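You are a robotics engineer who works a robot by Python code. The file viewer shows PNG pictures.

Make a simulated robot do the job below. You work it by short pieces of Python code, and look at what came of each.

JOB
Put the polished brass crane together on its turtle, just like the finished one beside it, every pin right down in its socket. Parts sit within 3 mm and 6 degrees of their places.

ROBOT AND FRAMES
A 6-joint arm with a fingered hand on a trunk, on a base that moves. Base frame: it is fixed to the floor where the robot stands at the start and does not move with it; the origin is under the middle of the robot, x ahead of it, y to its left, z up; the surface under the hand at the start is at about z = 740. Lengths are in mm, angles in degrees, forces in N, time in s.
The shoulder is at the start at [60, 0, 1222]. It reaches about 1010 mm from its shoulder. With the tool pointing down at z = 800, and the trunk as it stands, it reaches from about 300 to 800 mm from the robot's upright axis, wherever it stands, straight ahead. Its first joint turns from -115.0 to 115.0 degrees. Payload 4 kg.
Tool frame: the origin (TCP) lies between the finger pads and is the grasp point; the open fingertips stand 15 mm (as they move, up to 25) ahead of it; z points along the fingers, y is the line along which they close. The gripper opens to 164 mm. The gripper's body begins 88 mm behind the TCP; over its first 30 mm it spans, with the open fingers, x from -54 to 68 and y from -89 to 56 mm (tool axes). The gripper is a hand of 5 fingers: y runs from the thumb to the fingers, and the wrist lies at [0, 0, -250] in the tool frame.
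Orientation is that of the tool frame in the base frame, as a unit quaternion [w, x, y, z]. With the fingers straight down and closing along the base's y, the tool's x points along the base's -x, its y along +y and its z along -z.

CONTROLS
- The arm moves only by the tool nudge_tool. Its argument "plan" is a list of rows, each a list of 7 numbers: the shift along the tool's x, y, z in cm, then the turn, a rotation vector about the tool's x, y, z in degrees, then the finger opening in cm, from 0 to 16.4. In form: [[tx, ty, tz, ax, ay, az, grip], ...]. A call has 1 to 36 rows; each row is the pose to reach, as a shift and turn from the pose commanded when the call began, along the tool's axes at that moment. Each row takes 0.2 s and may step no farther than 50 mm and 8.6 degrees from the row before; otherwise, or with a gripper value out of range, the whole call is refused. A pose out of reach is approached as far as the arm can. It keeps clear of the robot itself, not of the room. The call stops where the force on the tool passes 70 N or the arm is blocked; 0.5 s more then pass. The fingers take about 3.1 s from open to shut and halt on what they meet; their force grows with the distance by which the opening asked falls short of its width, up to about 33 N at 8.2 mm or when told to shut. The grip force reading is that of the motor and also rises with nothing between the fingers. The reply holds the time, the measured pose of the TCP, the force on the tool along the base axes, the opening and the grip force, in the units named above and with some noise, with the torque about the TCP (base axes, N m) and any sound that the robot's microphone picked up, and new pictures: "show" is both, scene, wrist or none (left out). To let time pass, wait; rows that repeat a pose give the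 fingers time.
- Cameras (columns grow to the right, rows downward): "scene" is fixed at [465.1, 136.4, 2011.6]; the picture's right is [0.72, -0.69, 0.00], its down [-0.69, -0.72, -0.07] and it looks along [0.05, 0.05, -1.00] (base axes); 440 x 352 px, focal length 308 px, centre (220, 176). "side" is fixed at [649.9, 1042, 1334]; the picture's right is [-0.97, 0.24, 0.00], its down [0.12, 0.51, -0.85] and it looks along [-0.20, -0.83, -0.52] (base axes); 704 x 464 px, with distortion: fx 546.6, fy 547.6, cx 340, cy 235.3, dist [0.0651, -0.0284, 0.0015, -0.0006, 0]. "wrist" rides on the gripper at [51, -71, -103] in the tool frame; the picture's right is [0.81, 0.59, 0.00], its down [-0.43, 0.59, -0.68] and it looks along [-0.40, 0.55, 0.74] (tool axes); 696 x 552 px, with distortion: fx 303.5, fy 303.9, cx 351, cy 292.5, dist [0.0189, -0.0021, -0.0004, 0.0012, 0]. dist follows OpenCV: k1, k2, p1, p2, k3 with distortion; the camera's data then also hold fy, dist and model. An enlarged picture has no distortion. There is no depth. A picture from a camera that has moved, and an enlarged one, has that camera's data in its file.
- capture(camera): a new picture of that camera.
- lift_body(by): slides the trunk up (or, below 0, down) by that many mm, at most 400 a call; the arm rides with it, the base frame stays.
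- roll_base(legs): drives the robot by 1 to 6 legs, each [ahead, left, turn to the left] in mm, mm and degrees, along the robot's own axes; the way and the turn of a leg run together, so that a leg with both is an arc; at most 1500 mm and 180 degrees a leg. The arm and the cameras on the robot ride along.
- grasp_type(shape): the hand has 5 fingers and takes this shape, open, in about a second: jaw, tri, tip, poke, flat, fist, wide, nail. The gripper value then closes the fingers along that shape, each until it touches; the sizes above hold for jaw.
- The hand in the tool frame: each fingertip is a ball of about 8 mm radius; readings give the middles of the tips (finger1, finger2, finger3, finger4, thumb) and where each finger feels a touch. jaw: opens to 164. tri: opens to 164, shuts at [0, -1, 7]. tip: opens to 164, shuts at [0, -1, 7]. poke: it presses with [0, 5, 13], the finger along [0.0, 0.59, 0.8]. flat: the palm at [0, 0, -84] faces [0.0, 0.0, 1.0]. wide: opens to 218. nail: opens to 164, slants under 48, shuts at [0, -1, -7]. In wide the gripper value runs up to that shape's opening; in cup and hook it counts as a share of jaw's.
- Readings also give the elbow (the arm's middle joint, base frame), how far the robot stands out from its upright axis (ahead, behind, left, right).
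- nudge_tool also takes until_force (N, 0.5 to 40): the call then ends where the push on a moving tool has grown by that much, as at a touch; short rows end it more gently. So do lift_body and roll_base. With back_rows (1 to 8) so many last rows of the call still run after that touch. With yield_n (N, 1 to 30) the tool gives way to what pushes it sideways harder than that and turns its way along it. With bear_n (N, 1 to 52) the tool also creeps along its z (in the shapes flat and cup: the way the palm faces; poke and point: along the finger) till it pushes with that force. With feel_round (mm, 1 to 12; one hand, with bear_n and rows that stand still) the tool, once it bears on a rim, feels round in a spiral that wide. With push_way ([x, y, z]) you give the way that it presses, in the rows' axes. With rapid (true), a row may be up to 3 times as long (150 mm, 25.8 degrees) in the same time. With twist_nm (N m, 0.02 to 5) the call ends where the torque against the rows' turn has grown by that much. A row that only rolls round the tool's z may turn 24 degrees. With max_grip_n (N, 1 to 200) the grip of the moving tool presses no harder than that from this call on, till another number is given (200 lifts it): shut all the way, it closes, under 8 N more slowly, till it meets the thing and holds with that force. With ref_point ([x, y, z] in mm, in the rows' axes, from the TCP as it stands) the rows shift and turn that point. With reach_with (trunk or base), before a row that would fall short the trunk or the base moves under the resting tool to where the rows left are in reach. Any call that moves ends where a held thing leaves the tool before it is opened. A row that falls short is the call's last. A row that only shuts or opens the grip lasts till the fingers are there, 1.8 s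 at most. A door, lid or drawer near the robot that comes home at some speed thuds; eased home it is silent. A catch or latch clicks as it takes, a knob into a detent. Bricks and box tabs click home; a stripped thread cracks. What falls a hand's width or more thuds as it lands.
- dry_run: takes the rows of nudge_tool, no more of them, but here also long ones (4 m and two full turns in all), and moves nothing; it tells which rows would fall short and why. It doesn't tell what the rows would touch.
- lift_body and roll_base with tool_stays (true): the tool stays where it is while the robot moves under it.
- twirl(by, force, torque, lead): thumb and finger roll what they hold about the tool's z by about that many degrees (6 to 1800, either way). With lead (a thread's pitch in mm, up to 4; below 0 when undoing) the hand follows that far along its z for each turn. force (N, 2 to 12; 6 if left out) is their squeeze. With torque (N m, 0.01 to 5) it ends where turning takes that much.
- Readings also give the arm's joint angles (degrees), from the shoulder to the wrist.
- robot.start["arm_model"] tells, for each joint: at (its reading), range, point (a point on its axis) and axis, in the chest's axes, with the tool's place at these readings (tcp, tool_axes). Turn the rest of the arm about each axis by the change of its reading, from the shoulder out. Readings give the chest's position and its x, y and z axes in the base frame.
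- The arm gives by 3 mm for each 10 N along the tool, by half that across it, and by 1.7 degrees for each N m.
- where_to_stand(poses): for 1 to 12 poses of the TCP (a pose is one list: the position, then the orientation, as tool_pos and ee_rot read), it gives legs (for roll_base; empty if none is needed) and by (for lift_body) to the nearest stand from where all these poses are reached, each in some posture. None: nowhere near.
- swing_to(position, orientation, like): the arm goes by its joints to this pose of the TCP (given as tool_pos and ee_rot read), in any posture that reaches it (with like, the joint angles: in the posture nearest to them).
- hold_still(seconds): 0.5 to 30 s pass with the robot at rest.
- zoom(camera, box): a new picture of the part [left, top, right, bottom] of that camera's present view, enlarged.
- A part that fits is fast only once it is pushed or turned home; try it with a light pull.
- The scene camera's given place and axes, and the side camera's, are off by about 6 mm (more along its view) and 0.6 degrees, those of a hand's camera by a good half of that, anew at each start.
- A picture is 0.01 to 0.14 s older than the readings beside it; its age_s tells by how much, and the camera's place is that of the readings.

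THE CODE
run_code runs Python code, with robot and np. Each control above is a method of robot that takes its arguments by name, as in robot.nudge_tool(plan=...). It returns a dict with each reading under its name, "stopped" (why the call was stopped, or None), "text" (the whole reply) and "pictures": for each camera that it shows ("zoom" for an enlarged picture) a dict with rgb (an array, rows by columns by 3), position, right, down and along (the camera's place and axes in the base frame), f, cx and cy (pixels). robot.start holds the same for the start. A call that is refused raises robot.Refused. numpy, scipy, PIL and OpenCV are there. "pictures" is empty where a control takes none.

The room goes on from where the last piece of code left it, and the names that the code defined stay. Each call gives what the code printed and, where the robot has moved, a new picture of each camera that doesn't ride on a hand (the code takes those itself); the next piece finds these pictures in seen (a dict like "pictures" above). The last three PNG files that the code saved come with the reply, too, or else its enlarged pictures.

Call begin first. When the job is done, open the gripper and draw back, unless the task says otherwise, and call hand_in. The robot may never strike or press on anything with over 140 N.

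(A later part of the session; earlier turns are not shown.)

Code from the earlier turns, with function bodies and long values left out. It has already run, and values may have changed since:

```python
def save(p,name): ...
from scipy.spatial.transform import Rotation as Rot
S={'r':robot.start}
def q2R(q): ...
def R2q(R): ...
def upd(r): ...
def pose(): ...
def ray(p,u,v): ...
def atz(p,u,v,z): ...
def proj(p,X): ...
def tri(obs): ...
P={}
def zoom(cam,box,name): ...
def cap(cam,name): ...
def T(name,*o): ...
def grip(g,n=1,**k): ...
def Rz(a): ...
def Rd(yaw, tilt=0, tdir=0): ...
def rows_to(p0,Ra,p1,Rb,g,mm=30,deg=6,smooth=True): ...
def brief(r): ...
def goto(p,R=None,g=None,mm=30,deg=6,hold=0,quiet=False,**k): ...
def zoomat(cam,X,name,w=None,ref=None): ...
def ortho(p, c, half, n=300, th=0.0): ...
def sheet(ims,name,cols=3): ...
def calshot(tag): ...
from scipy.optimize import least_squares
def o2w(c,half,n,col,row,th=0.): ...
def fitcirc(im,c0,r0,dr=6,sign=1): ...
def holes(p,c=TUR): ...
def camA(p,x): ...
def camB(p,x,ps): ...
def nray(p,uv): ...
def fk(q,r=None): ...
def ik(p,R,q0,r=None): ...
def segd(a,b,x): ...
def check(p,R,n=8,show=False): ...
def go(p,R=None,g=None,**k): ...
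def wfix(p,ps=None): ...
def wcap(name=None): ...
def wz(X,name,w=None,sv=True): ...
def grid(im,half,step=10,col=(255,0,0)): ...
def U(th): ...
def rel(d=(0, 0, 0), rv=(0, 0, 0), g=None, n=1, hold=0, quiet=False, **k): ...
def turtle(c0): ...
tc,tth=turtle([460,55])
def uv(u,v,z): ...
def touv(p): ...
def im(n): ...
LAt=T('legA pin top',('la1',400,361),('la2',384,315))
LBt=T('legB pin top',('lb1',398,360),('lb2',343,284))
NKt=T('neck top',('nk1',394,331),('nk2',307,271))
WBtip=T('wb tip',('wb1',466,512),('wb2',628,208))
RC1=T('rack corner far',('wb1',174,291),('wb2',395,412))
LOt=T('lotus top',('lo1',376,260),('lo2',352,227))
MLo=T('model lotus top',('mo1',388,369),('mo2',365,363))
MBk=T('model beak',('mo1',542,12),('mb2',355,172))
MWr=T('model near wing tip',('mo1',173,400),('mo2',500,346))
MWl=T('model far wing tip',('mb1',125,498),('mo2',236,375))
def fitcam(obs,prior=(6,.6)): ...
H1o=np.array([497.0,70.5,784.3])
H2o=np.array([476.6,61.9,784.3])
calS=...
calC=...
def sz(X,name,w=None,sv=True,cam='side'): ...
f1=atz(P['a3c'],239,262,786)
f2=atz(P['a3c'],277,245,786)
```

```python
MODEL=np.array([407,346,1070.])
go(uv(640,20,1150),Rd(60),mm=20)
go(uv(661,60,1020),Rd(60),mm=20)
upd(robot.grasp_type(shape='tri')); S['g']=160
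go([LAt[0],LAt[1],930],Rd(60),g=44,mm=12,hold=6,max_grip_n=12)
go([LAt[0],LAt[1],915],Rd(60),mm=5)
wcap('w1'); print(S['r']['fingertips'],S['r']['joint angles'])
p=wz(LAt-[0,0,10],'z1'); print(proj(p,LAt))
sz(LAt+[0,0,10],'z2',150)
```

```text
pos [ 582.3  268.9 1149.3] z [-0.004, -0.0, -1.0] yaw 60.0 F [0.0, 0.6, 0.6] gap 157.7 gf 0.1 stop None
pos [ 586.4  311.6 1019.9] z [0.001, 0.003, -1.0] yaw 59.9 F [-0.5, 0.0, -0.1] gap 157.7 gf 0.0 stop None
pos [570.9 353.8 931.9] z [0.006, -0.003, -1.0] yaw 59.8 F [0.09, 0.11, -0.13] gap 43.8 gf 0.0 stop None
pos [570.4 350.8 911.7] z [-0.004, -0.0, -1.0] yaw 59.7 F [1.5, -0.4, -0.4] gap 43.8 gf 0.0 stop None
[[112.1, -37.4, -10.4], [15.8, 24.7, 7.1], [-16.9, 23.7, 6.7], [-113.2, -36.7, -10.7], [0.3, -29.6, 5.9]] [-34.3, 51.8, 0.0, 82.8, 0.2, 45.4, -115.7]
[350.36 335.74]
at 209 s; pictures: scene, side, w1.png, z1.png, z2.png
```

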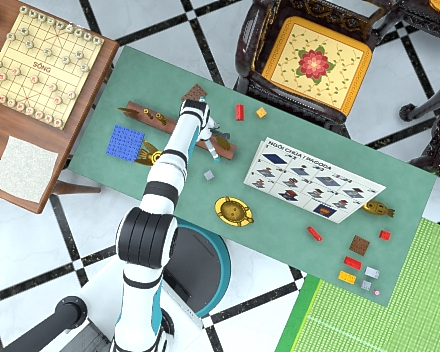

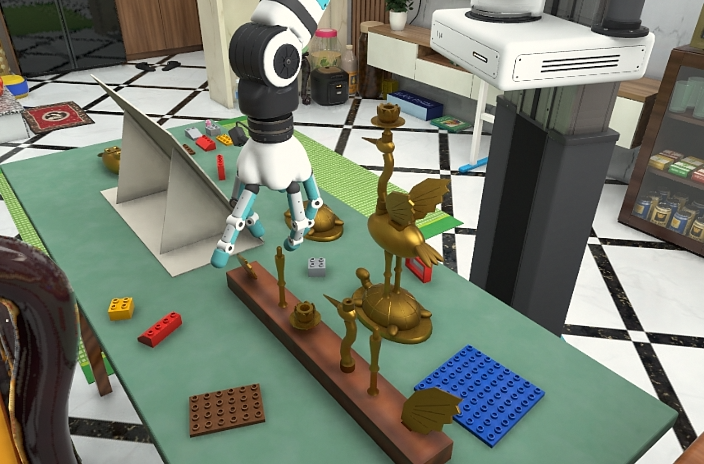

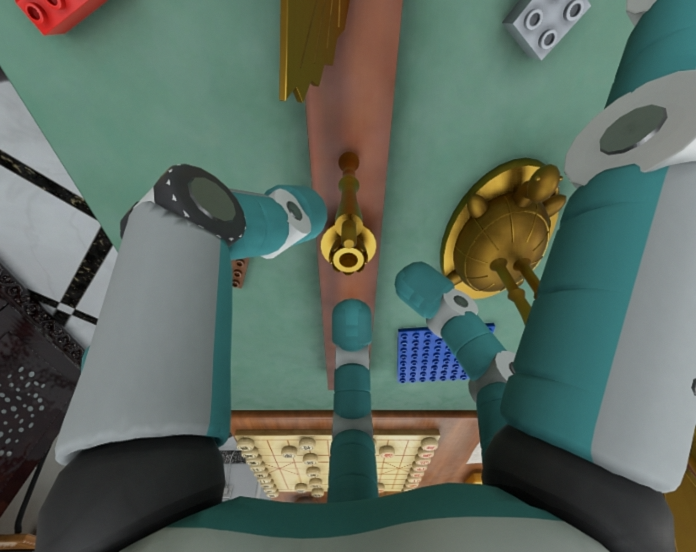

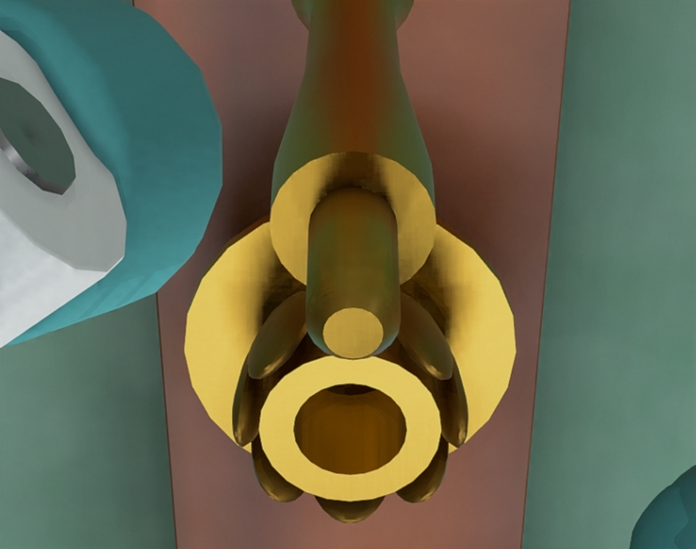

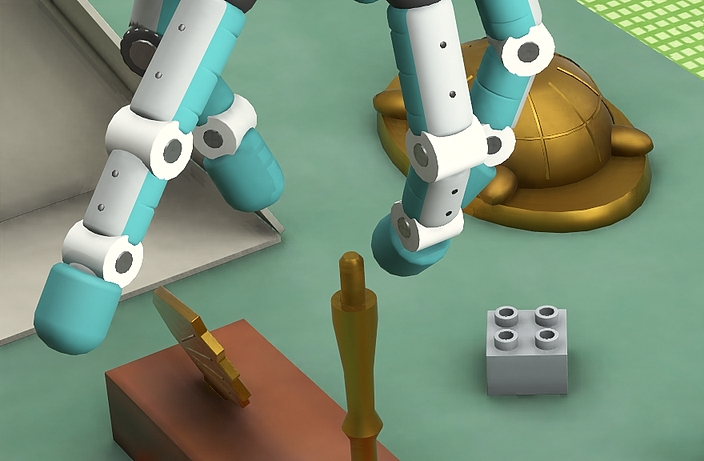

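```python
def fine(p,R=None,tol=.5,atol=.3,n=5,gain=.8,quiet=False,**k):
    p=np.array(p,float)
    if R is None: R=pose()[1]
    for i in range(n+1):
        p0,Ra=pose(); e=p-p0; rv=np.degrees(Rot.from_matrix(R@Ra.T).as_rotvec())
        if (np.linalg.norm(e)<tol and np.linalg.norm(rv)<atol) or i==n: break
        assert np.linalg.norm(e)<10 and np.linalg.norm(rv)<4
        r=rel(e*gain,rv*gain,n=1,hold=1,quiet=True,**k)
        if r['stopped']: break
    if not quiet: print('fine',i,e,rv,S['r']['force'])
def touch(r=None):
    t=(r or S['r'])['text']; return t.split('touch:')[1].split('\n')[0] if 'touch:' in t else 'none'
G=np.array([LAt[0],LAt[1],869.]); Rg=Rd(60)
fine([G[0],G[1],910],Rg)
go(G,Rg,mm=5,until_force=3); fine(G,Rg)
wcap(); p=wz(LAt-[0,0,25],'z1',200); print(proj(p,LAt))
r=rel(g=22,hold=3); print(r['fingertips'],touch())
r=rel(g=0,hold=8,max_grip_n=7); print(r['fingertips'],touch())
wcap('w1');sz(LAt-[0,0,20],'z2',150)
```

```text
fine 5 [-1.73 -0.34  0.  ] [ 0.06 -0.1  -0.41] [0.5, -0.6, 0.2]
pos [569.7 350.6 868.3] z [-0.001, 0.002, -1.0] yaw 59.8 F [-0.6, -0.2, 0.1] gap 43.8 gf 0.1 stop None
fine 1 [ 0.07 -0.04 -0.1 ] [-0.1  -0.06  0.16] [0.2, -0.8, 0.1]
[349.79 408.64]
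pos [571.1 351.8 869.1] z [-0.001, 0.002, -1.0] yaw 59.8 F [-0.1, 0.2, -0.02] gap 21.9 gf 0.0 stop None
[[112.9, -36.4, -11.5], [10.7, 15.2, 7.4], [-11.2, 14.7, 7.3], [-110.6, -35.7, -8.0], [-0.3, -19.3, 7.6]] none
pos [571.1 351.8 868.8] z [-0.001, 0.002, -1.0] yaw 59.8 F [-0.13, 0.26, 0.32] gap 11.0 gf 7.0 stop None
[[90.1, -29.6, 5.2], [8.2, 9.5, 7.0], [-7.8, 9.7, 7.2], [-101.2, -31.6, -0.9], [0.2, -14.5, 6.4]]  [-, [3.7, 5.7, 7.1], [-4.1, 4.6, 6.8], -, [1.0, -7.8, 5.4]]
at 221 s; pictures: scene, side, z1.png, w1.png, z2.png
```

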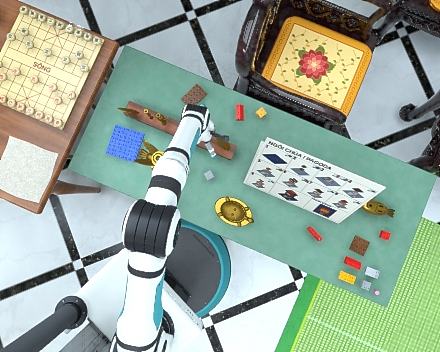

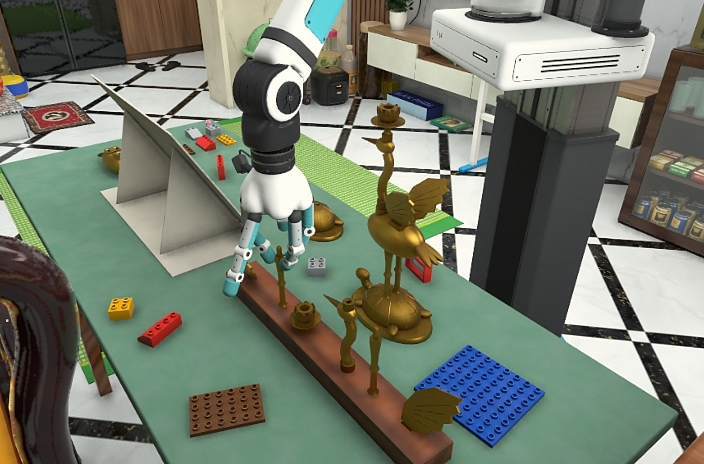

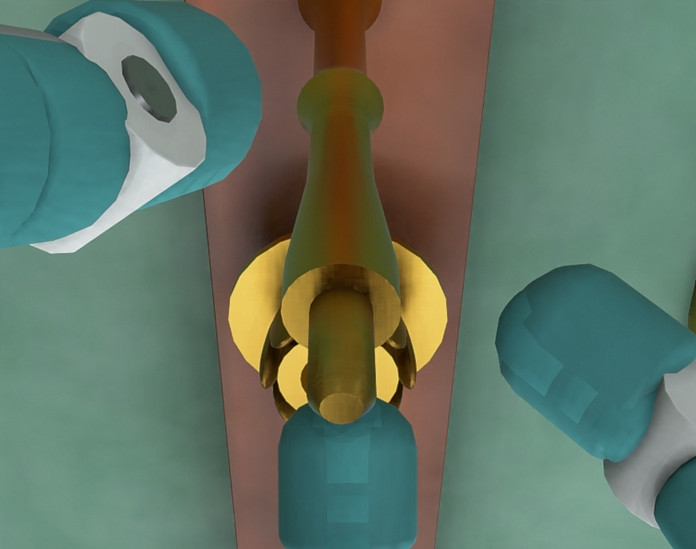

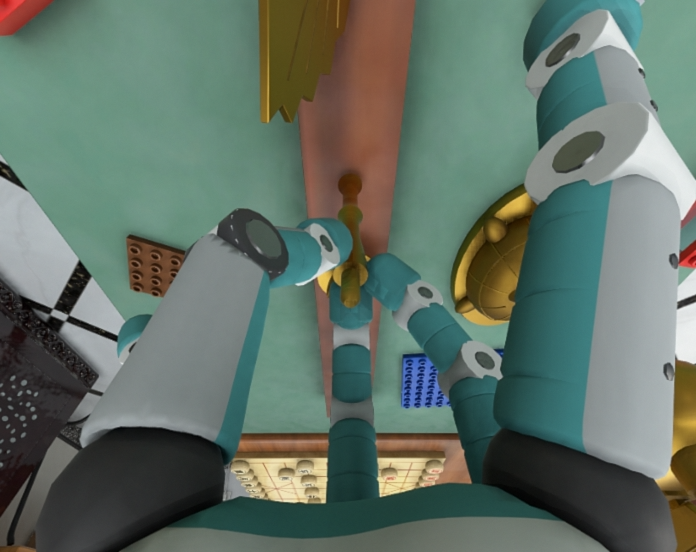

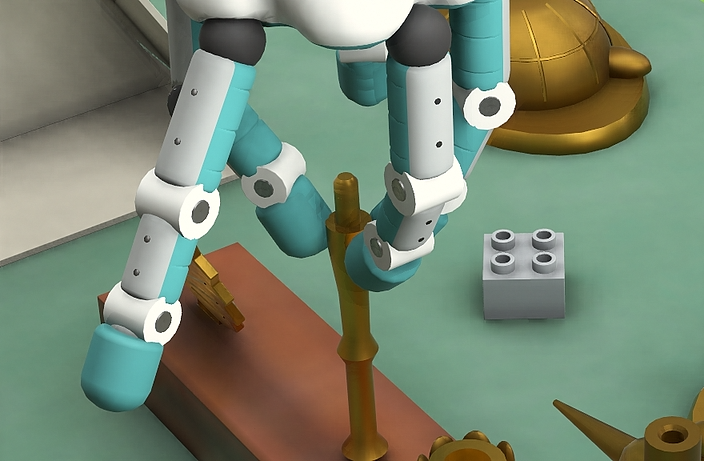

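```python
r=rel(g=0,hold=4,max_grip_n=14); print(r['fingertips'],touch())
for i in range(4):
    r=rel((0,0,6),n=3,hold=2,until_force=8)
    if r['stopped']: break
r=rel((0,0,15),n=4,hold=2,until_force=8);print(r['fingertips'],touch())
wcap('w1');p0,R_=pose(); wz(p0-[0,0,95],'z1'); sz(p0-[0,0,60],'z2',160)
```

```text
pos [571.1 351.8 868.8] z [-0.001, 0.002, -1.0] yaw 59.8 F [0.23, -0.02, 0.27] gap 11.0 gf 13.8 stop None
[[88.3, -28.2, 4.9], [6.5, 10.6, 6.1], [-6.8, 10.0, 6.0], [-101.2, -31.6, -0.9], [0.4, -12.7, 5.8]]  [-, [4.3, 5.9, 6.2], [-3.9, 4.1, 5.9], -, [-0.6, -7.9, 5.9]]
pos [570.9 352.1 876.1] z [-0.001, 0.002, -1.0] yaw 59.8 F [0.73, -0.06, -0.9] gap 11.0 gf 14.3 stop None
pos [572.5 352.2 881.2] z [-0.001, 0.002, -1.0] yaw 59.8 F [-0.02, -0.34, -1.46] gap 11.0 gf 14.1 stop None
pos [570.5 353.3 888.7] z [-0.001, 0.002, -1.0] yaw 59.8 F [-0.27, 0.04, -1.04] gap 10.9 gf 14.0 stop None
pos [571.2 351.7 894.7] z [-0.001, 0.002, -1.0] yaw 59.8 F [-0.36, -0.18, -0.94] gap 10.9 gf 13.9 stop None
pos [572.5 352.1 908.8] z [-0.001, 0.002, -1.0] yaw 59.8 F [0.14, 0.31, -0.86] gap 10.9 gf 14.0 stop None
[[88.3, -28.2, 4.9], [8.1, 9.8, 5.7], [-6.8, 10.0, 6.0], [-99.5, -32.4, 0.2], [0.4, -12.7, 5.8]]  [-, [3.7, 5.9, 5.2], [-3.5, 5.7, 6.5], -, [0.5, -7.9, 5.7]]
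at 229 s; pictures: scene, side, w1.png, z1.png, z2.png
```

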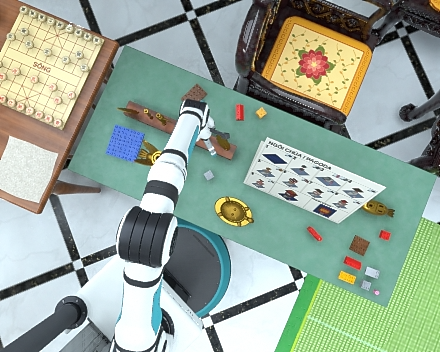

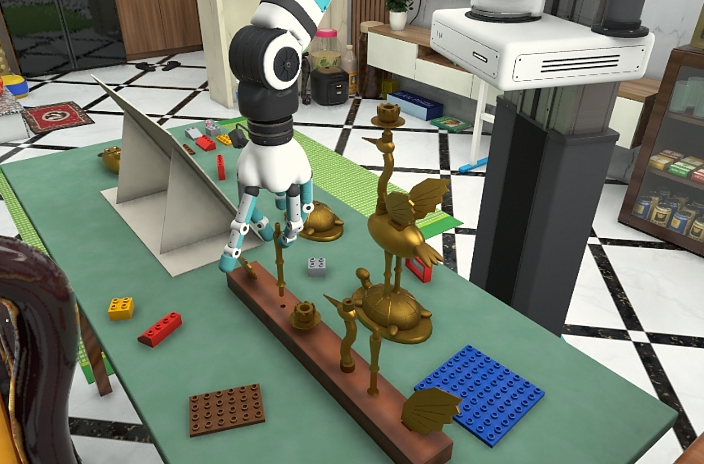

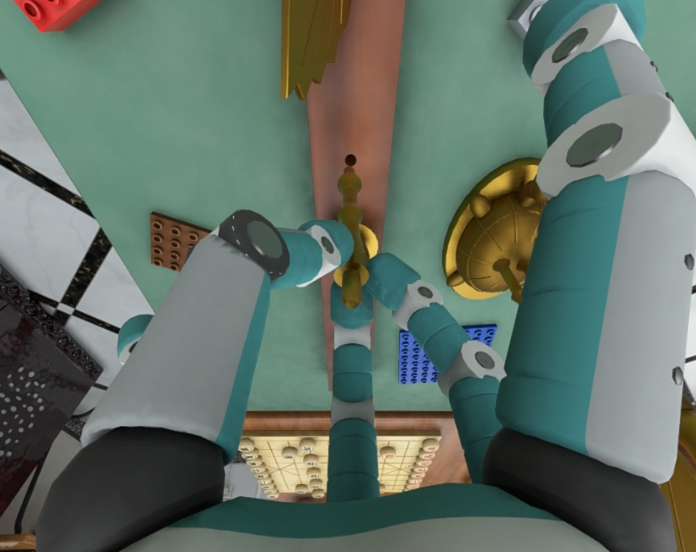

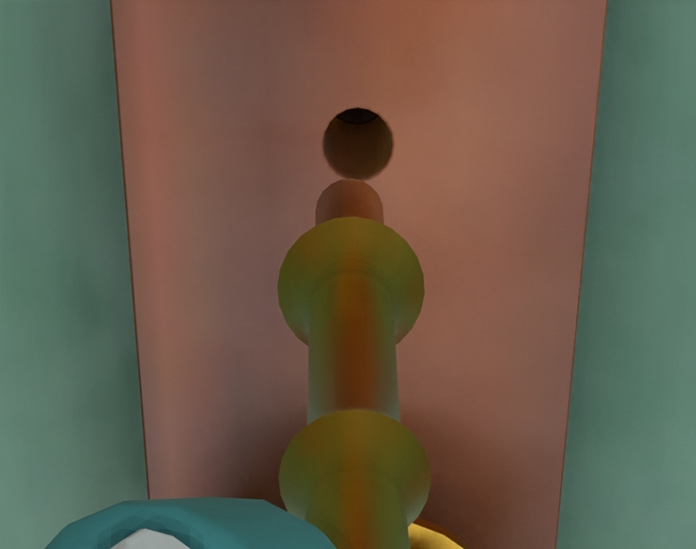

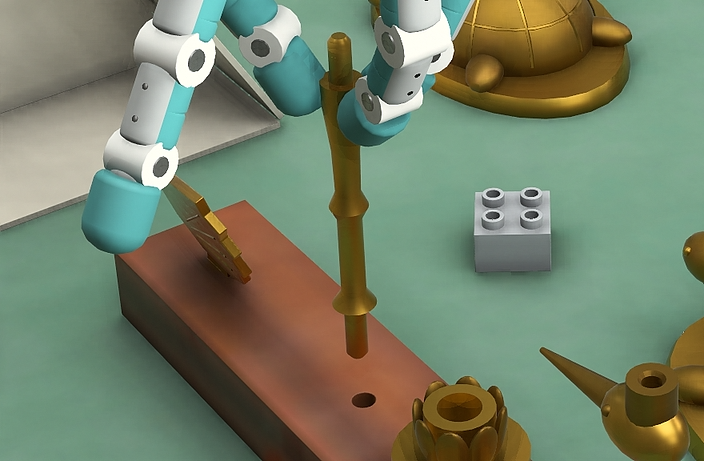

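```python
def toolray(p,u,v):
    o,d=ray(p['qb'],u,v); p0,R=p['ps']; return R.T@(o-p0),R.T@d
def attz(p,u,v,z):
    o,d=toolray(p,u,v); return o+d*(z-o[2])/d[2]
print('foot',attz(P['z1'],351,289,94),'knee',attz(P['z1'],354,482,50.6))
p0,_=pose()
go([p0[0],p0[1],1000],Rd(60),mm=15)
go(uv(640,0,1000),Rd(55),mm=15)
go(uv(520,-60,1000),Rd(45),mm=15)
H1=tc+11*U(tth);H2=tc-11*U(tth)
go([H1[0],H1[1],980],Rd(38),mm=15)
r=upd(robot.lift_body(by=-100,tool_stays=True)); brief(r); print(r['joint angles'],r['chest position'])
go([H1[0],H1[1],925],Rd(38),mm=8); fine([H1[0],H1[1],925],Rd(38))
wcap('w1');p0,R_=pose(); wz(p0-[0,0,115],'z1'); sz(p0-[0,0,90],'z2',130)
```

```text
foot [-0.37 -0.38 94.  ] knee [-0.01 -0.49 50.6 ]
pos [ 570.2  350.9 1000. ] z [-0.001, 0.002, -1.0] yaw 59.8 F [-1.0, 0.0, -0.5] gap 10.9 gf 14.3 stop None
pos [ 591.3  250.9 1000.6] z [0.001, -0.006, -1.0] yaw 55.4 F [0.6, 0.0, -0.9] gap 11.0 gf 13.7 stop None
pos [ 500.2  146.6 1000. ] z [0.001, 0.003, -1.0] yaw 44.9 F [-0.2, -0.5, -0.4] gap 11.0 gf 14.2 stop None
pos [471.   58.4 979.6] z [-0.003, 0.001, -1.0] yaw 37.9 F [-0.7, 0.2, -1.0] gap 11.0 gf 13.9 stop None
pos [470.8  57.3 980.7] z [-0.003, 0.001, -1.0] yaw 37.9 F [-0.7, 0.3, -0.1] gap 11.0 gf 14.1 stop None
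[-8.0, 8.6, 0.0, 124.4, 0.0, 47.0, -120.0] [0.9, 0.6, 1133.8]
pos [470.6  57.3 924.6] z [-0.003, 0.001, -1.0] yaw 37.9 F [0.0, 0.4, -0.7] gap 11.0 gf 14.2 stop None
fine 4 [-0.38  0.08  0.3 ] [-0.07 -0.15  0.08] [0.1, 0.3, -0.9]
at 246 s; pictures: scene, side, w1.png, z1.png, z2.png
```

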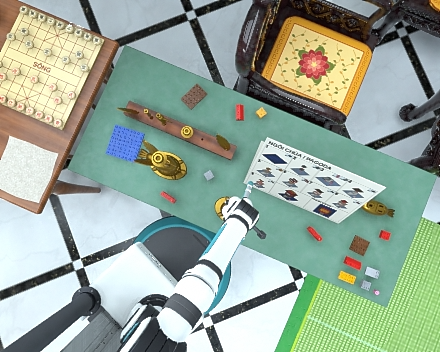

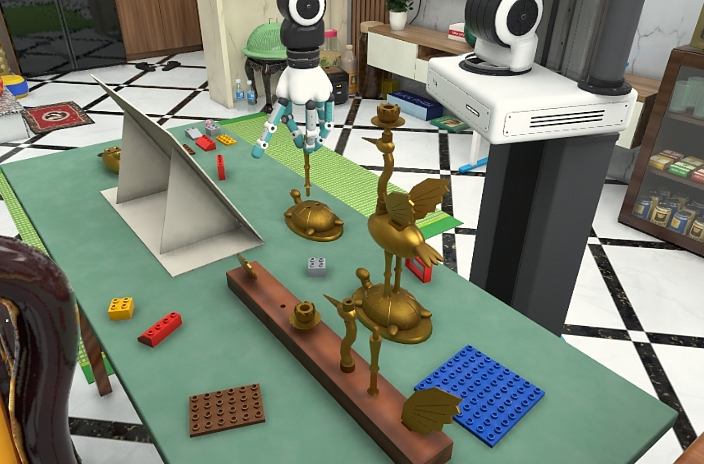

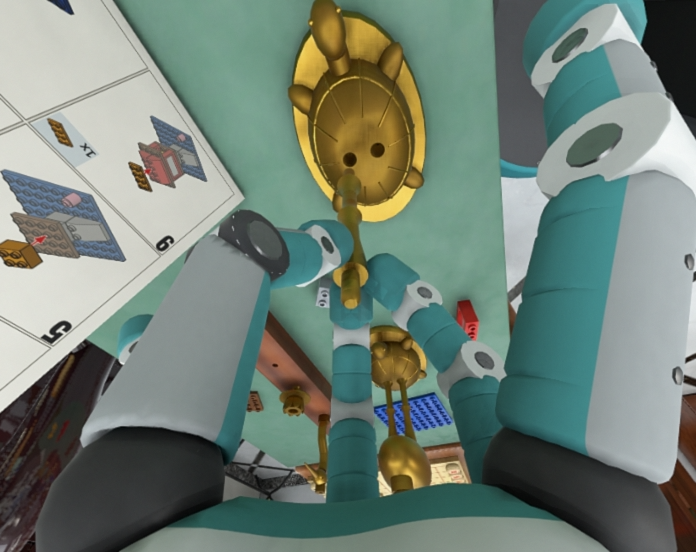

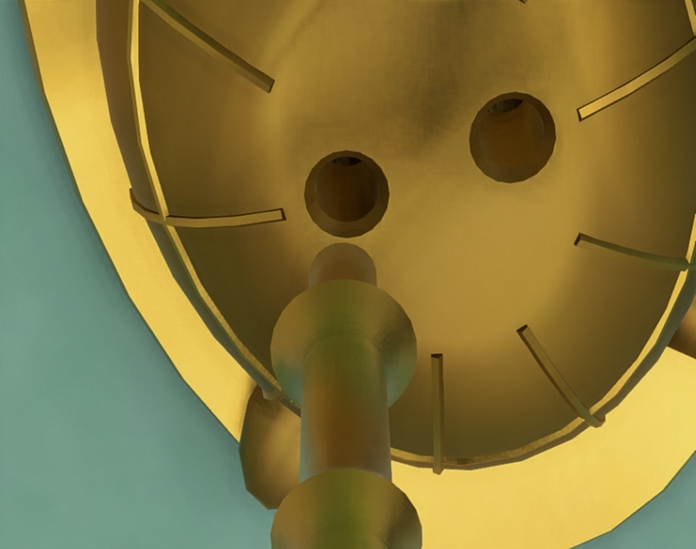

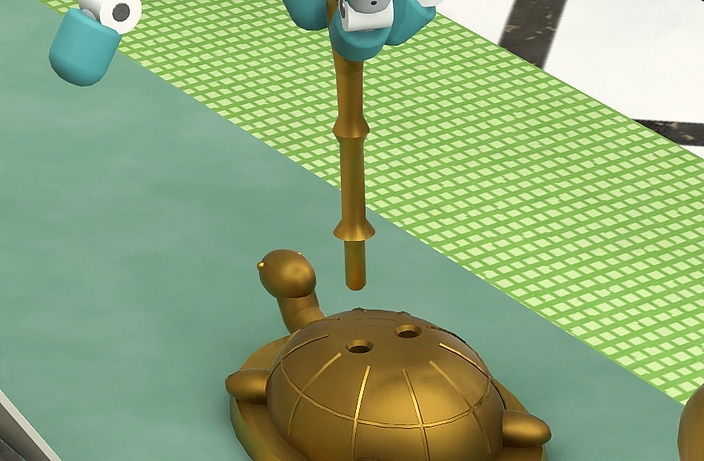

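```python
p=P['z1'];p0,R_=p['ps']
ft=attz(p,343.5,351,94);print('foot',ft)
hs=holes(p['qb'],tc);print([h[0] for h in hs], [h[0] for h in holes(p,tc)])
tipT=ft*115/94
print('tip world',p0+R_@tipT,'side',atz(P['z2'],356,286,p0[2]-114),atz(P['z2'],359,346,784))
tgt=hs[0][0]-R_@tipT; print(tgt)
go([tgt[0],tgt[1],903],R_,mm=3,until_force=2); fine([tgt[0],tgt[1],903],R_,until_force=2)
wcap();p0,_=pose(); wz(p0-[0,0,115],'z1'); sz(p0-[0,0,110],'z2')
```

```text
foot [-1.1   0.32 94.  ]
[array([471.25,  57.97, 784.  ]), array([450.45,  50.41, 784.  ])] [array([471.1,  57.1, 784. ]), array([450.36,  49.52, 784.  ])]
tip world [471.83  58.67 809.7 ] side [470.95  57.33 810.7 ] [470.15  56.17 784.  ]
[470.72  56.7  899.  ]
pos [470.5  56.1 904.3] z [-0.003, 0.001, -1.0] yaw 37.9 F [-0.1, 1.1, -0.6] gap 11.3 gf 14.8 stop None
fine 5 [ 1.02 -0.1   0.7 ] [0. 0. 0.] [-0.3, 1.2, -0.8]
at 253 s; pictures: scene, side, z1.png, z2.png
```

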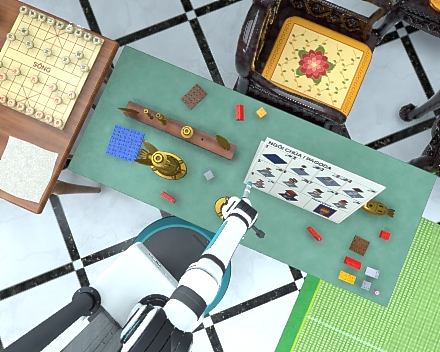

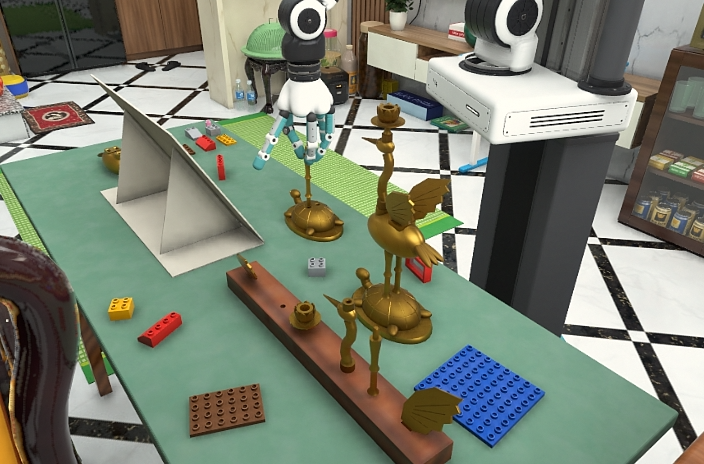

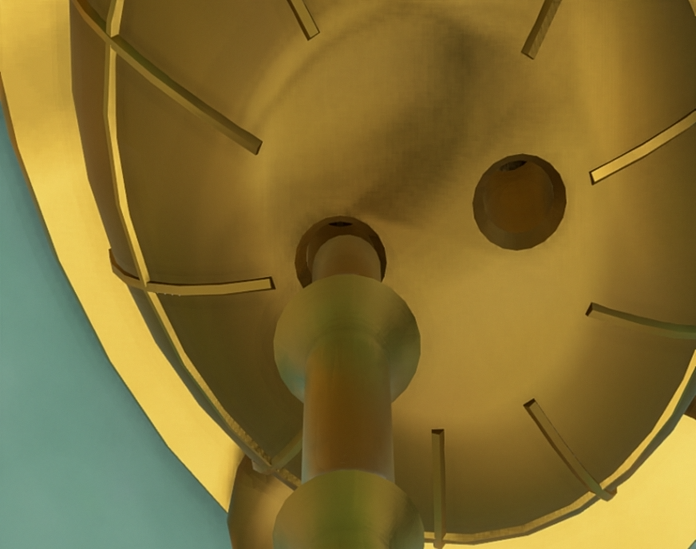

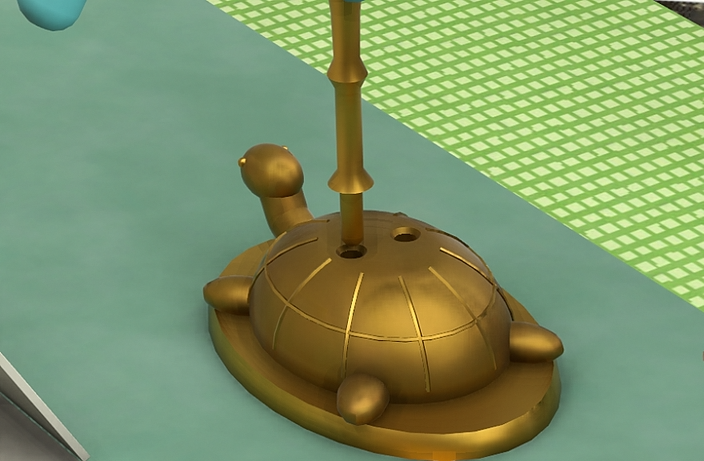

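```python
rel((.5,0,0),hold=1)
for i in range(6):
    r=rel((0,0,-5),n=5,hold=2,until_force=4)
    if r['stopped']: break
print(touch())
wcap();p0,_=pose(); print(p0,S['r']['mean force']); wz([471,57,800],'z1'); sz([471,57,820],'z2',130)
```

```text
pos [469.6  57.3 902.9] z [-0.003, 0.001, -1.0] yaw 37.9 F [-0.7, -0.5, -1.3] gap 11.2 gf 14.3 stop None
pos [470.3  56.3 896.8] z [-0.003, 0.001, -1.0] yaw 37.9 F [-0.12, -0.03, -0.83] gap 11.2 gf 13.9 stop None
pos [469.8  56.4 893.1] z [-0.003, 0.001, -1.0] yaw 37.9 F [0.33, -0.31, -0.85] gap 10.7 gf 14.0 stop None
pos [470.4  56.9 887.8] z [-0.003, 0.001, -1.0] yaw 37.9 F [0.17, 0.18, -1.37] gap 10.7 gf 13.7 stop None
pos [470.   56.2 882.9] z [-0.003, 0.003, -1.0] yaw 37.9 F [-0.12, 0.23, -0.5] gap 10.2 gf 13.7 stop None
pos [472.2  56.6 877.8] z [-0.003, 0.001, -1.0] yaw 37.9 F [-0.08, 0.21, -0.79] gap 11.2 gf 14.1 stop None
pos [471.3  56.4 876.6] z [-0.003, 0.001, -1.0] yaw 37.9 F [-1.1, 0.7, 0.2] gap 11.3 gf 13.8 stop stopped in row 5: the force on the tool changed by as much as was asked; the commanded pose now lies on the row's line, as far along as the tool got
 [-, [4.3, 6.1, 6.4], [-3.2, 5.7, 5.7], -, [0.0, -8.2, 5.7]]
[471.3  56.3 876.6] [-0.27, -0.31, 0.46]
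at 263 s; pictures: scene, side, z1.png, z2.png
```

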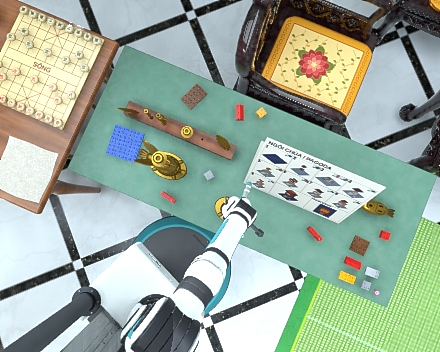

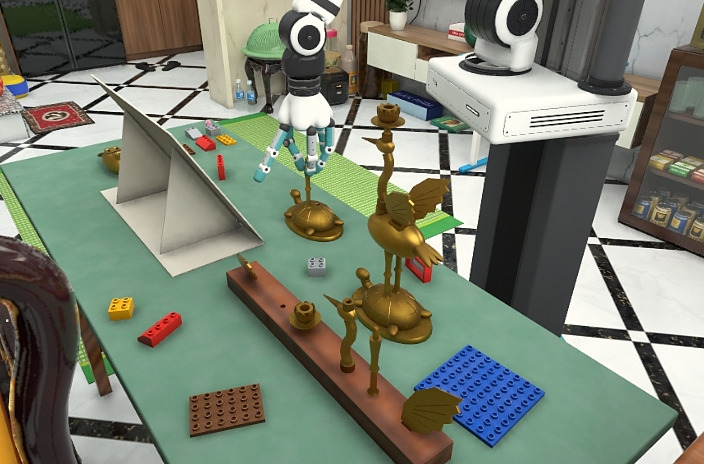

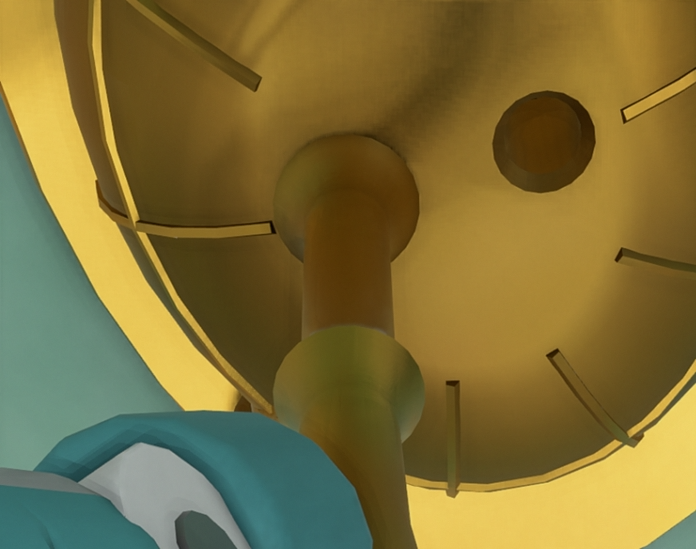

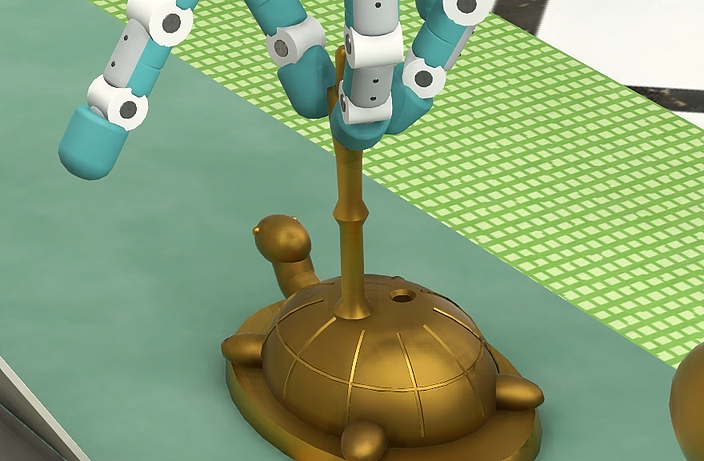

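```python
r=rel((0,0,-3),n=6,hold=2,until_force=8); print(r['text'][-300:])
r=rel(g=40,hold=5); print(touch())
p0,R_=pose()
go([p0[0],p0[1],940],R_,mm=5)
wcap(); wz([471,57,860],'z1'); sz([471,57,830],'z2',130)
```

```text
pos [470.6  57.3 875.5] z [-0.001, 0.002, -1.0] yaw 37.9 F [-0.12, 0.11, 7.16] gap 11.3 gf 13.9 stop None
50.1]
joints allow a turn about the tool's z of: [290.0, -50.0]
trunk travel left (down, up): [-663.0, 327.0]
robot x, y, heading: [-1.0, -2.2, 0.2]
stands out: [583.0, 308.0, 308.0, 308.0]
chest position: [0.6, 0.6, 1133.8]
chest axes: [[1.0, 0.0, -0.0008], [0.0, 1.0, -0.001], [0.0008, 0.001, 1.0]]
pos [471.2  57.9 876. ] z [-0.003, 0.001, -1.0] yaw 37.9 F [-0.05, -0.11, 0.21] gap 39.9 gf 0.0 stop None
none
pos [471.   57.1 936.4] z [-0.001, 0.002, -1.0] yaw 37.9 F [-0.4, 0.5, 0.3] gap 39.9 gf 0.1 stop None
at 273 s; pictures: scene, side, z1.png, z2.png
```

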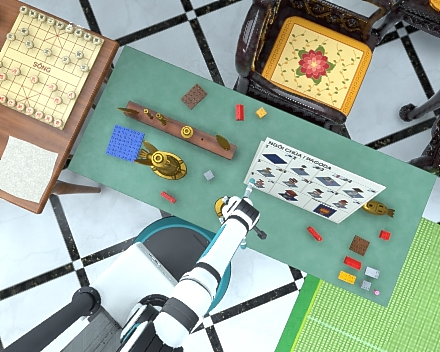

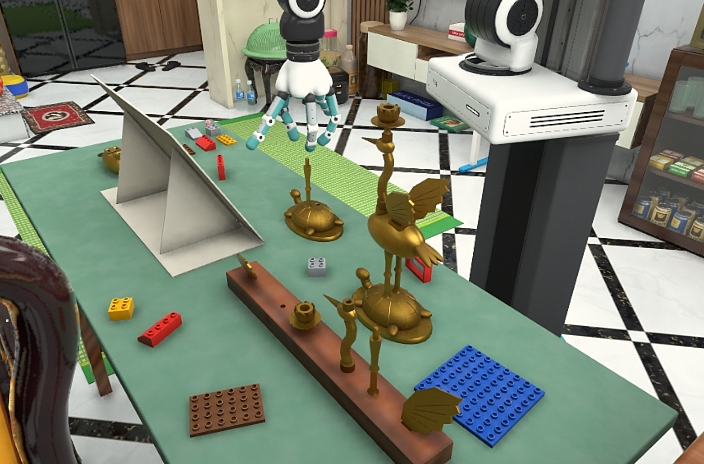

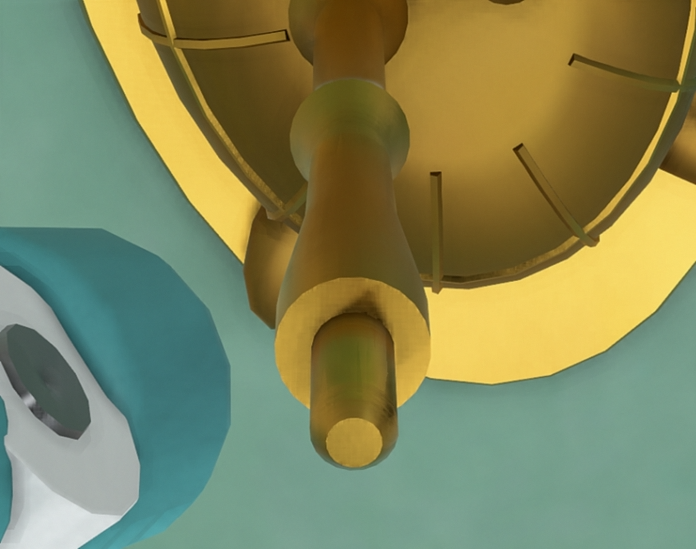

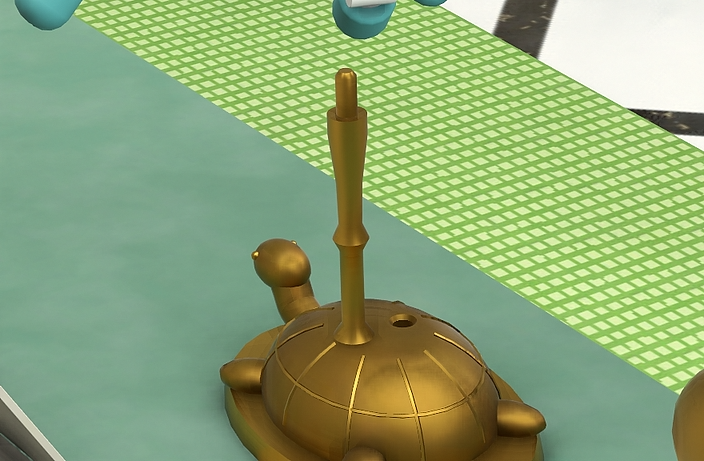

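```python
print(T('leg1 top',('z1',354,443),('z2',345,71)))
go([480,70,1000],Rd(45),mm=15)
r=upd(robot.lift_body(by=100,tool_stays=True))
go(uv(520,-60,1020),Rd(55),mm=20)
go(uv(640,0,1020),Rd(66),mm=20)
go(uv(675,100,1020),Rd(66),mm=20)
Rg=Rd(66)
go([LBt[0],LBt[1],1000],Rg,g=40,mm=20)
go([LBt[0],LBt[1],925],Rg,mm=10); fine([LBt[0],LBt[1],920],Rg,n=3)
wcap('w1'); p=wz(LBt-[0,0,10],'z1'); print(proj(p,LBt))
sz(LBt+[0,0,10],'z2',170)
```

```text
leg1 top [470.75  56.7  894.48] [0.31 0.31]
[470.75  56.7  894.48]
pos [ 480.9   69.  1000. ] z [0.002, 0.001, -1.0] yaw 45.0 F [-0.1, 0.1, -0.3] gap 39.9 gf 0.1 stop None
pos [ 501.8  148.1 1020. ] z [0.005, -0.004, -1.0] yaw 55.2 F [-0.2, 0.0, -0.1] gap 39.9 gf 0.0 stop None
pos [ 589.2  250.6 1021.1] z [-0.003, 0.001, -1.0] yaw 65.9 F [-0.1, -0.2, -0.1] gap 39.9 gf 0.1 stop None
pos [ 581.9  356.1 1018.6] z [0.0, 0.0, -1.0] yaw 65.9 F [0.4, -1.1, -0.1] gap 39.9 gf 0.0 stop None
pos [ 481.   559.7 1002.6] z [-0.003, 0.001, -1.0] yaw 65.9 F [0.0, -0.7, -0.3] gap 39.9 gf 0.2 stop None
pos [484.6 556.1 924.8] z [-0.003, 0.001, -1.0] yaw 65.9 F [0.4, -0.2, -0.2] gap 39.9 gf 0.2 stop None
fine 3 [-1.13  1.32  0.9 ] [0.25 0.03 0.08] [-1.0, -0.4, 0.6]
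[346.85 336.63]
at 291 s; pictures: scene, side, w1.png, z1.png, z2.png
```

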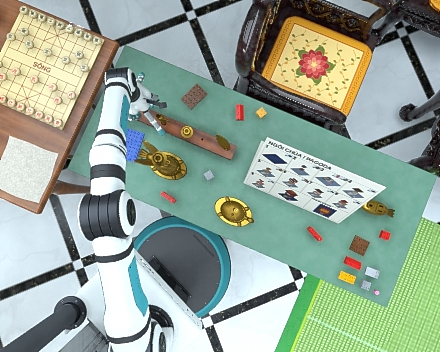

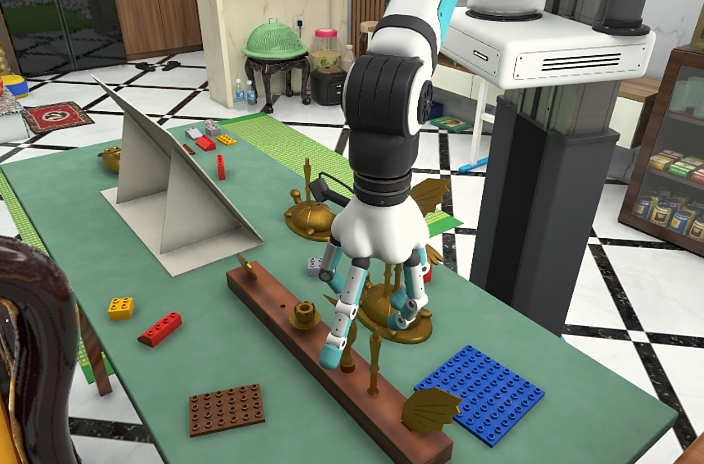

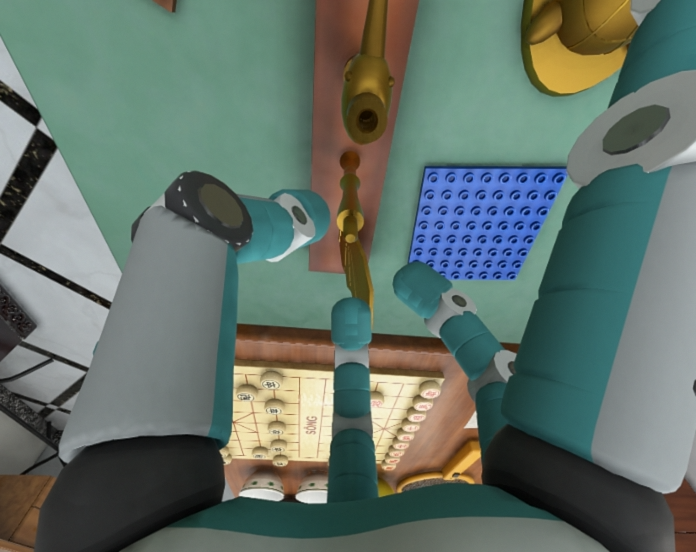

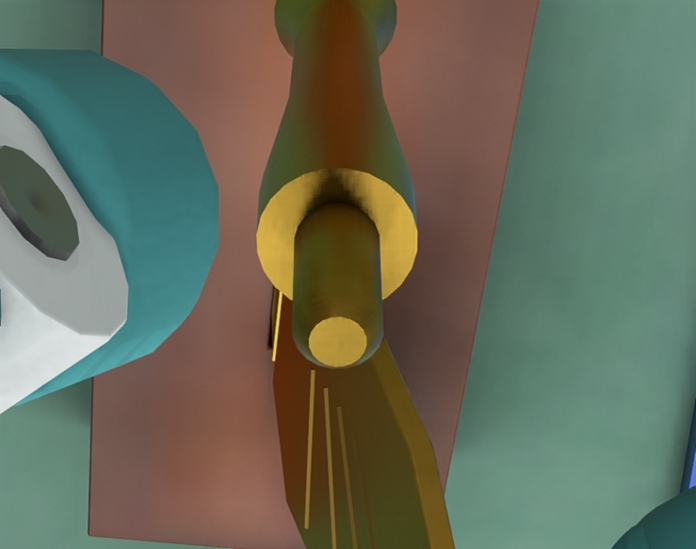

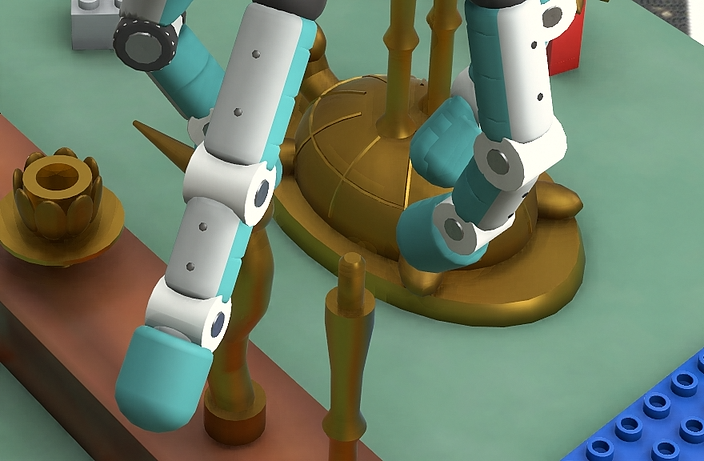

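```python
G=(atz(P['z1'],338,342,886.3)+atz(P['z1']['qb'],338,342,886.3))/2; print(G); G[2]=869
go(G,Rg,mm=4,until_force=3); fine(G,Rg,gain=.6,tol=.7)
r=rel(g=22,hold=3); print(touch())
r=rel(g=0,hold=8,max_grip_n=7); print(r['fingertips'],touch())
r=rel(g=0,hold=4,max_grip_n=14); print(r['fingertips'],touch())
S['gz']=pose()[0][2]
sz(LBt-[0,0,20],'z3',170)
for i in range(4):
    r=rel((0,0,6),n=3,hold=2,until_force=6)
    if r['stopped']: break
else:
    r=rel((0,0,15),n=4,hold=2,until_force=6);print(touch())
wcap();p0,R_=pose(); wz(p0-[0,0,95],'z1'); sz(p0-[0,0,60],'z2',200)
```

```text
[483.53 558.77 886.3 ]
pos [482.8 560.6 869.9] z [0.0, 0.007, -1.0] yaw 65.9 F [0.2, 0.5, 0.3] gap 39.9 gf 0.1 stop None
fine 3 [ 0.33  0.47 -0.3 ] [0.03 0.16 0.08] [0.4, -0.1, 0.5]
pos [483.2 558.4 869.3] z [0.003, -0.001, -1.0] yaw 65.9 F [-0.12, -0.06, 0.16] gap 23.3 gf 0.1 stop None
none
pos [483.2 558.4 869. ] z [0.003, -0.001, -1.0] yaw 65.9 F [0.1, -0.02, 0.29] gap 11.2 gf 6.6 stop None
[[99.6, -32.1, 0.3], [8.3, 11.2, 5.0], [-6.9, 9.8, 7.4], [-96.3, -31.3, 2.1], [-0.4, -12.4, 6.1]]  [-, [4.3, 5.5, 6.2], [-3.9, 4.7, 6.5], -, [-0.6, -8.6, 6.4]]
pos [483.2 558.4 869.1] z [0.003, -0.001, -1.0] yaw 65.9 F [-0.28, -0.1, -0.04] gap 9.8 gf 13.8 stop None
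[[99.6, -32.1, 0.3], [7.5, 11.4, 5.8], [-6.9, 9.8, 7.4], [-96.3, -31.3, 2.1], [0.3, -12.1, 6.0]]  [-, [3.8, 5.8, 5.8], [-4.1, 6.3, 7.6], -, [0.6, -6.5, 6.3]]
pos [482.7 560.2 877.3] z [0.003, -0.001, -1.0] yaw 65.9 F [-0.08, -0.02, -1.07] gap 9.8 gf 14.2 stop None
pos [483.8 559.5 881.9] z [0.003, -0.001, -1.0] yaw 65.9 F [-0.6, -0.17, -1.04] gap 9.8 gf 13.9 stop None
pos [483.6 560.2 888.5] z [0.003, -0.001, -1.0] yaw 65.9 F [-0.15, -0.24, -0.68] gap 9.8 gf 13.8 stop None
pos [484.5 560.9 894.3] z [0.003, -0.001, -1.0] yaw 65.9 F [-0.25, -0.35, -0.78] gap 10.8 gf 13.8 stop None
pos [484.  560.4 908.5] z [-0.005, -0.008, -1.0] yaw 65.8 F [-0.08, 0.42, -0.53] gap 10.5 gf 14.3 stop None
 [-, [4.6, 5.9, 5.6], [-4.3, 6.4, 6.9], -, [-0.3, -6.6, 6.0]]
at 308 s; pictures: scene, side, z3.png, z1.png, z2.png
```

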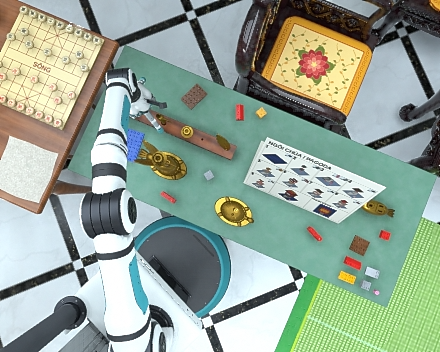

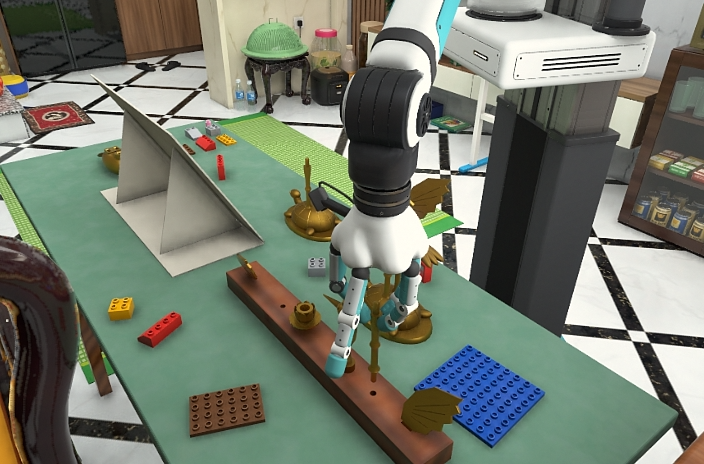

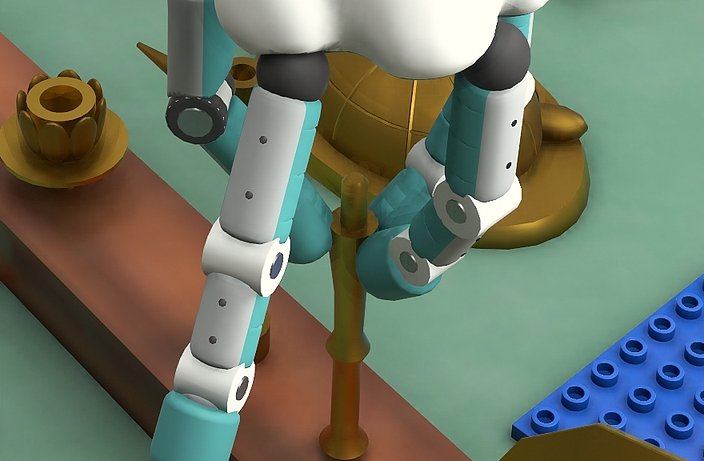

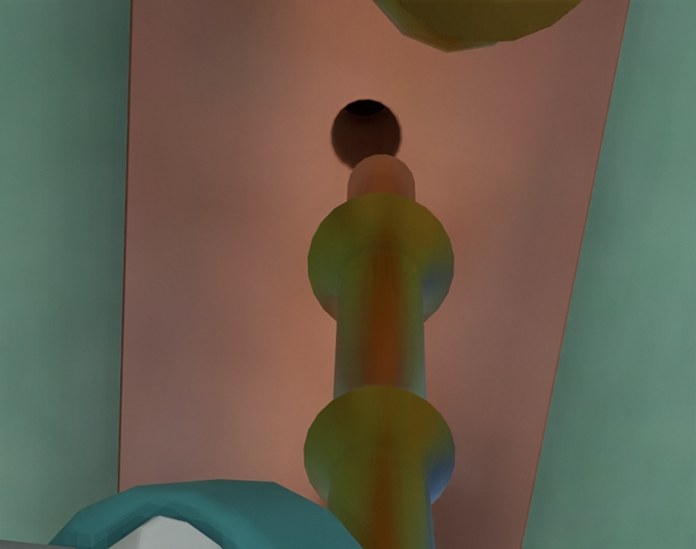

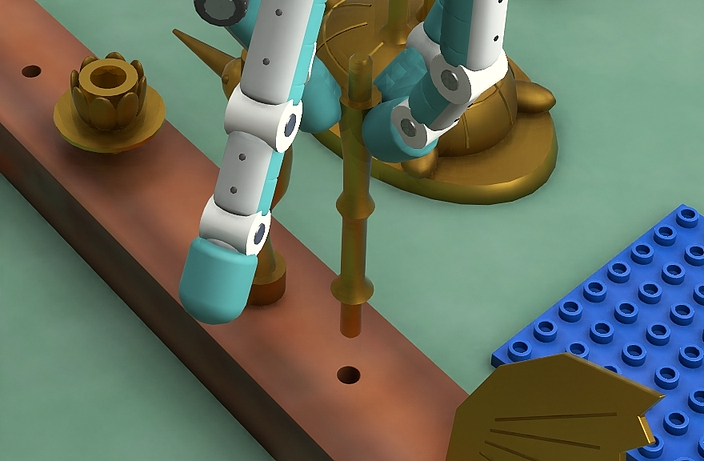

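```python
print('foot',attz(P['z1'],381,267,94),'knee',attz(P['z1'],379.5,458,50.6))
p0,_=pose()
go([p0[0],p0[1],1030],Rg,mm=12)
go(uv(680,100,1030),Rg,mm=15)
go(uv(640,0,1030),Rd(60),mm=15)
go(uv(520,-60,1030),Rd(50),mm=15)
go([H2[0]-3,H2[1]-1,1025],Rd(38),mm=15)
r=upd(robot.lift_body(by=-90,tool_stays=True)); brief(r); print(r['joint angles'],r['chest position'])
wcap();p0,R_=pose(); wz(p0-[0,0,115],'z1',170)
```

```text
foot [ 1.67  1.36 94.  ] knee [ 1.48  0.56 50.6 ]
pos [ 484.7  559.5 1030.4] z [0.004, -0.002, -1.0] yaw 66.4 F [-0.6, -0.2, -1.2] gap 10.5 gf 13.8 stop None
pos [ 584.3  353.8 1028. ] z [0.002, 0.001, -1.0] yaw 65.9 F [-0.8, -0.3, -2.0] gap 10.5 gf 14.5 stop None
pos [ 590.3  252.9 1030.5] z [0.001, 0.005, -1.0] yaw 60.1 F [-0.7, 0.3, -0.7] gap 10.5 gf 14.5 stop None
pos [ 500.9  148.8 1029.1] z [-0.004, 0.005, -1.0] yaw 49.9 F [-0.1, 0.3, -1.1] gap 10.4 gf 14.4 stop None
pos [ 449.1   48.4 1027.9] z [0.006, -0.004, -1.0] yaw 37.7 F [1.3, 1.3, -0.4] gap 10.4 gf 14.2 stop None
pos [ 448.9   48.8 1028.4] z [0.006, -0.004, -1.0] yaw 37.7 F [0.2, -0.7, -0.5] gap 9.7 gf 13.9 stop None
[-7.1, 1.5, 0.0, 126.7, -0.4, 51.5, -120.5] [0.6, 1.2, 1147.1]
at 326 s; pictures: scene, side, z1.png
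```

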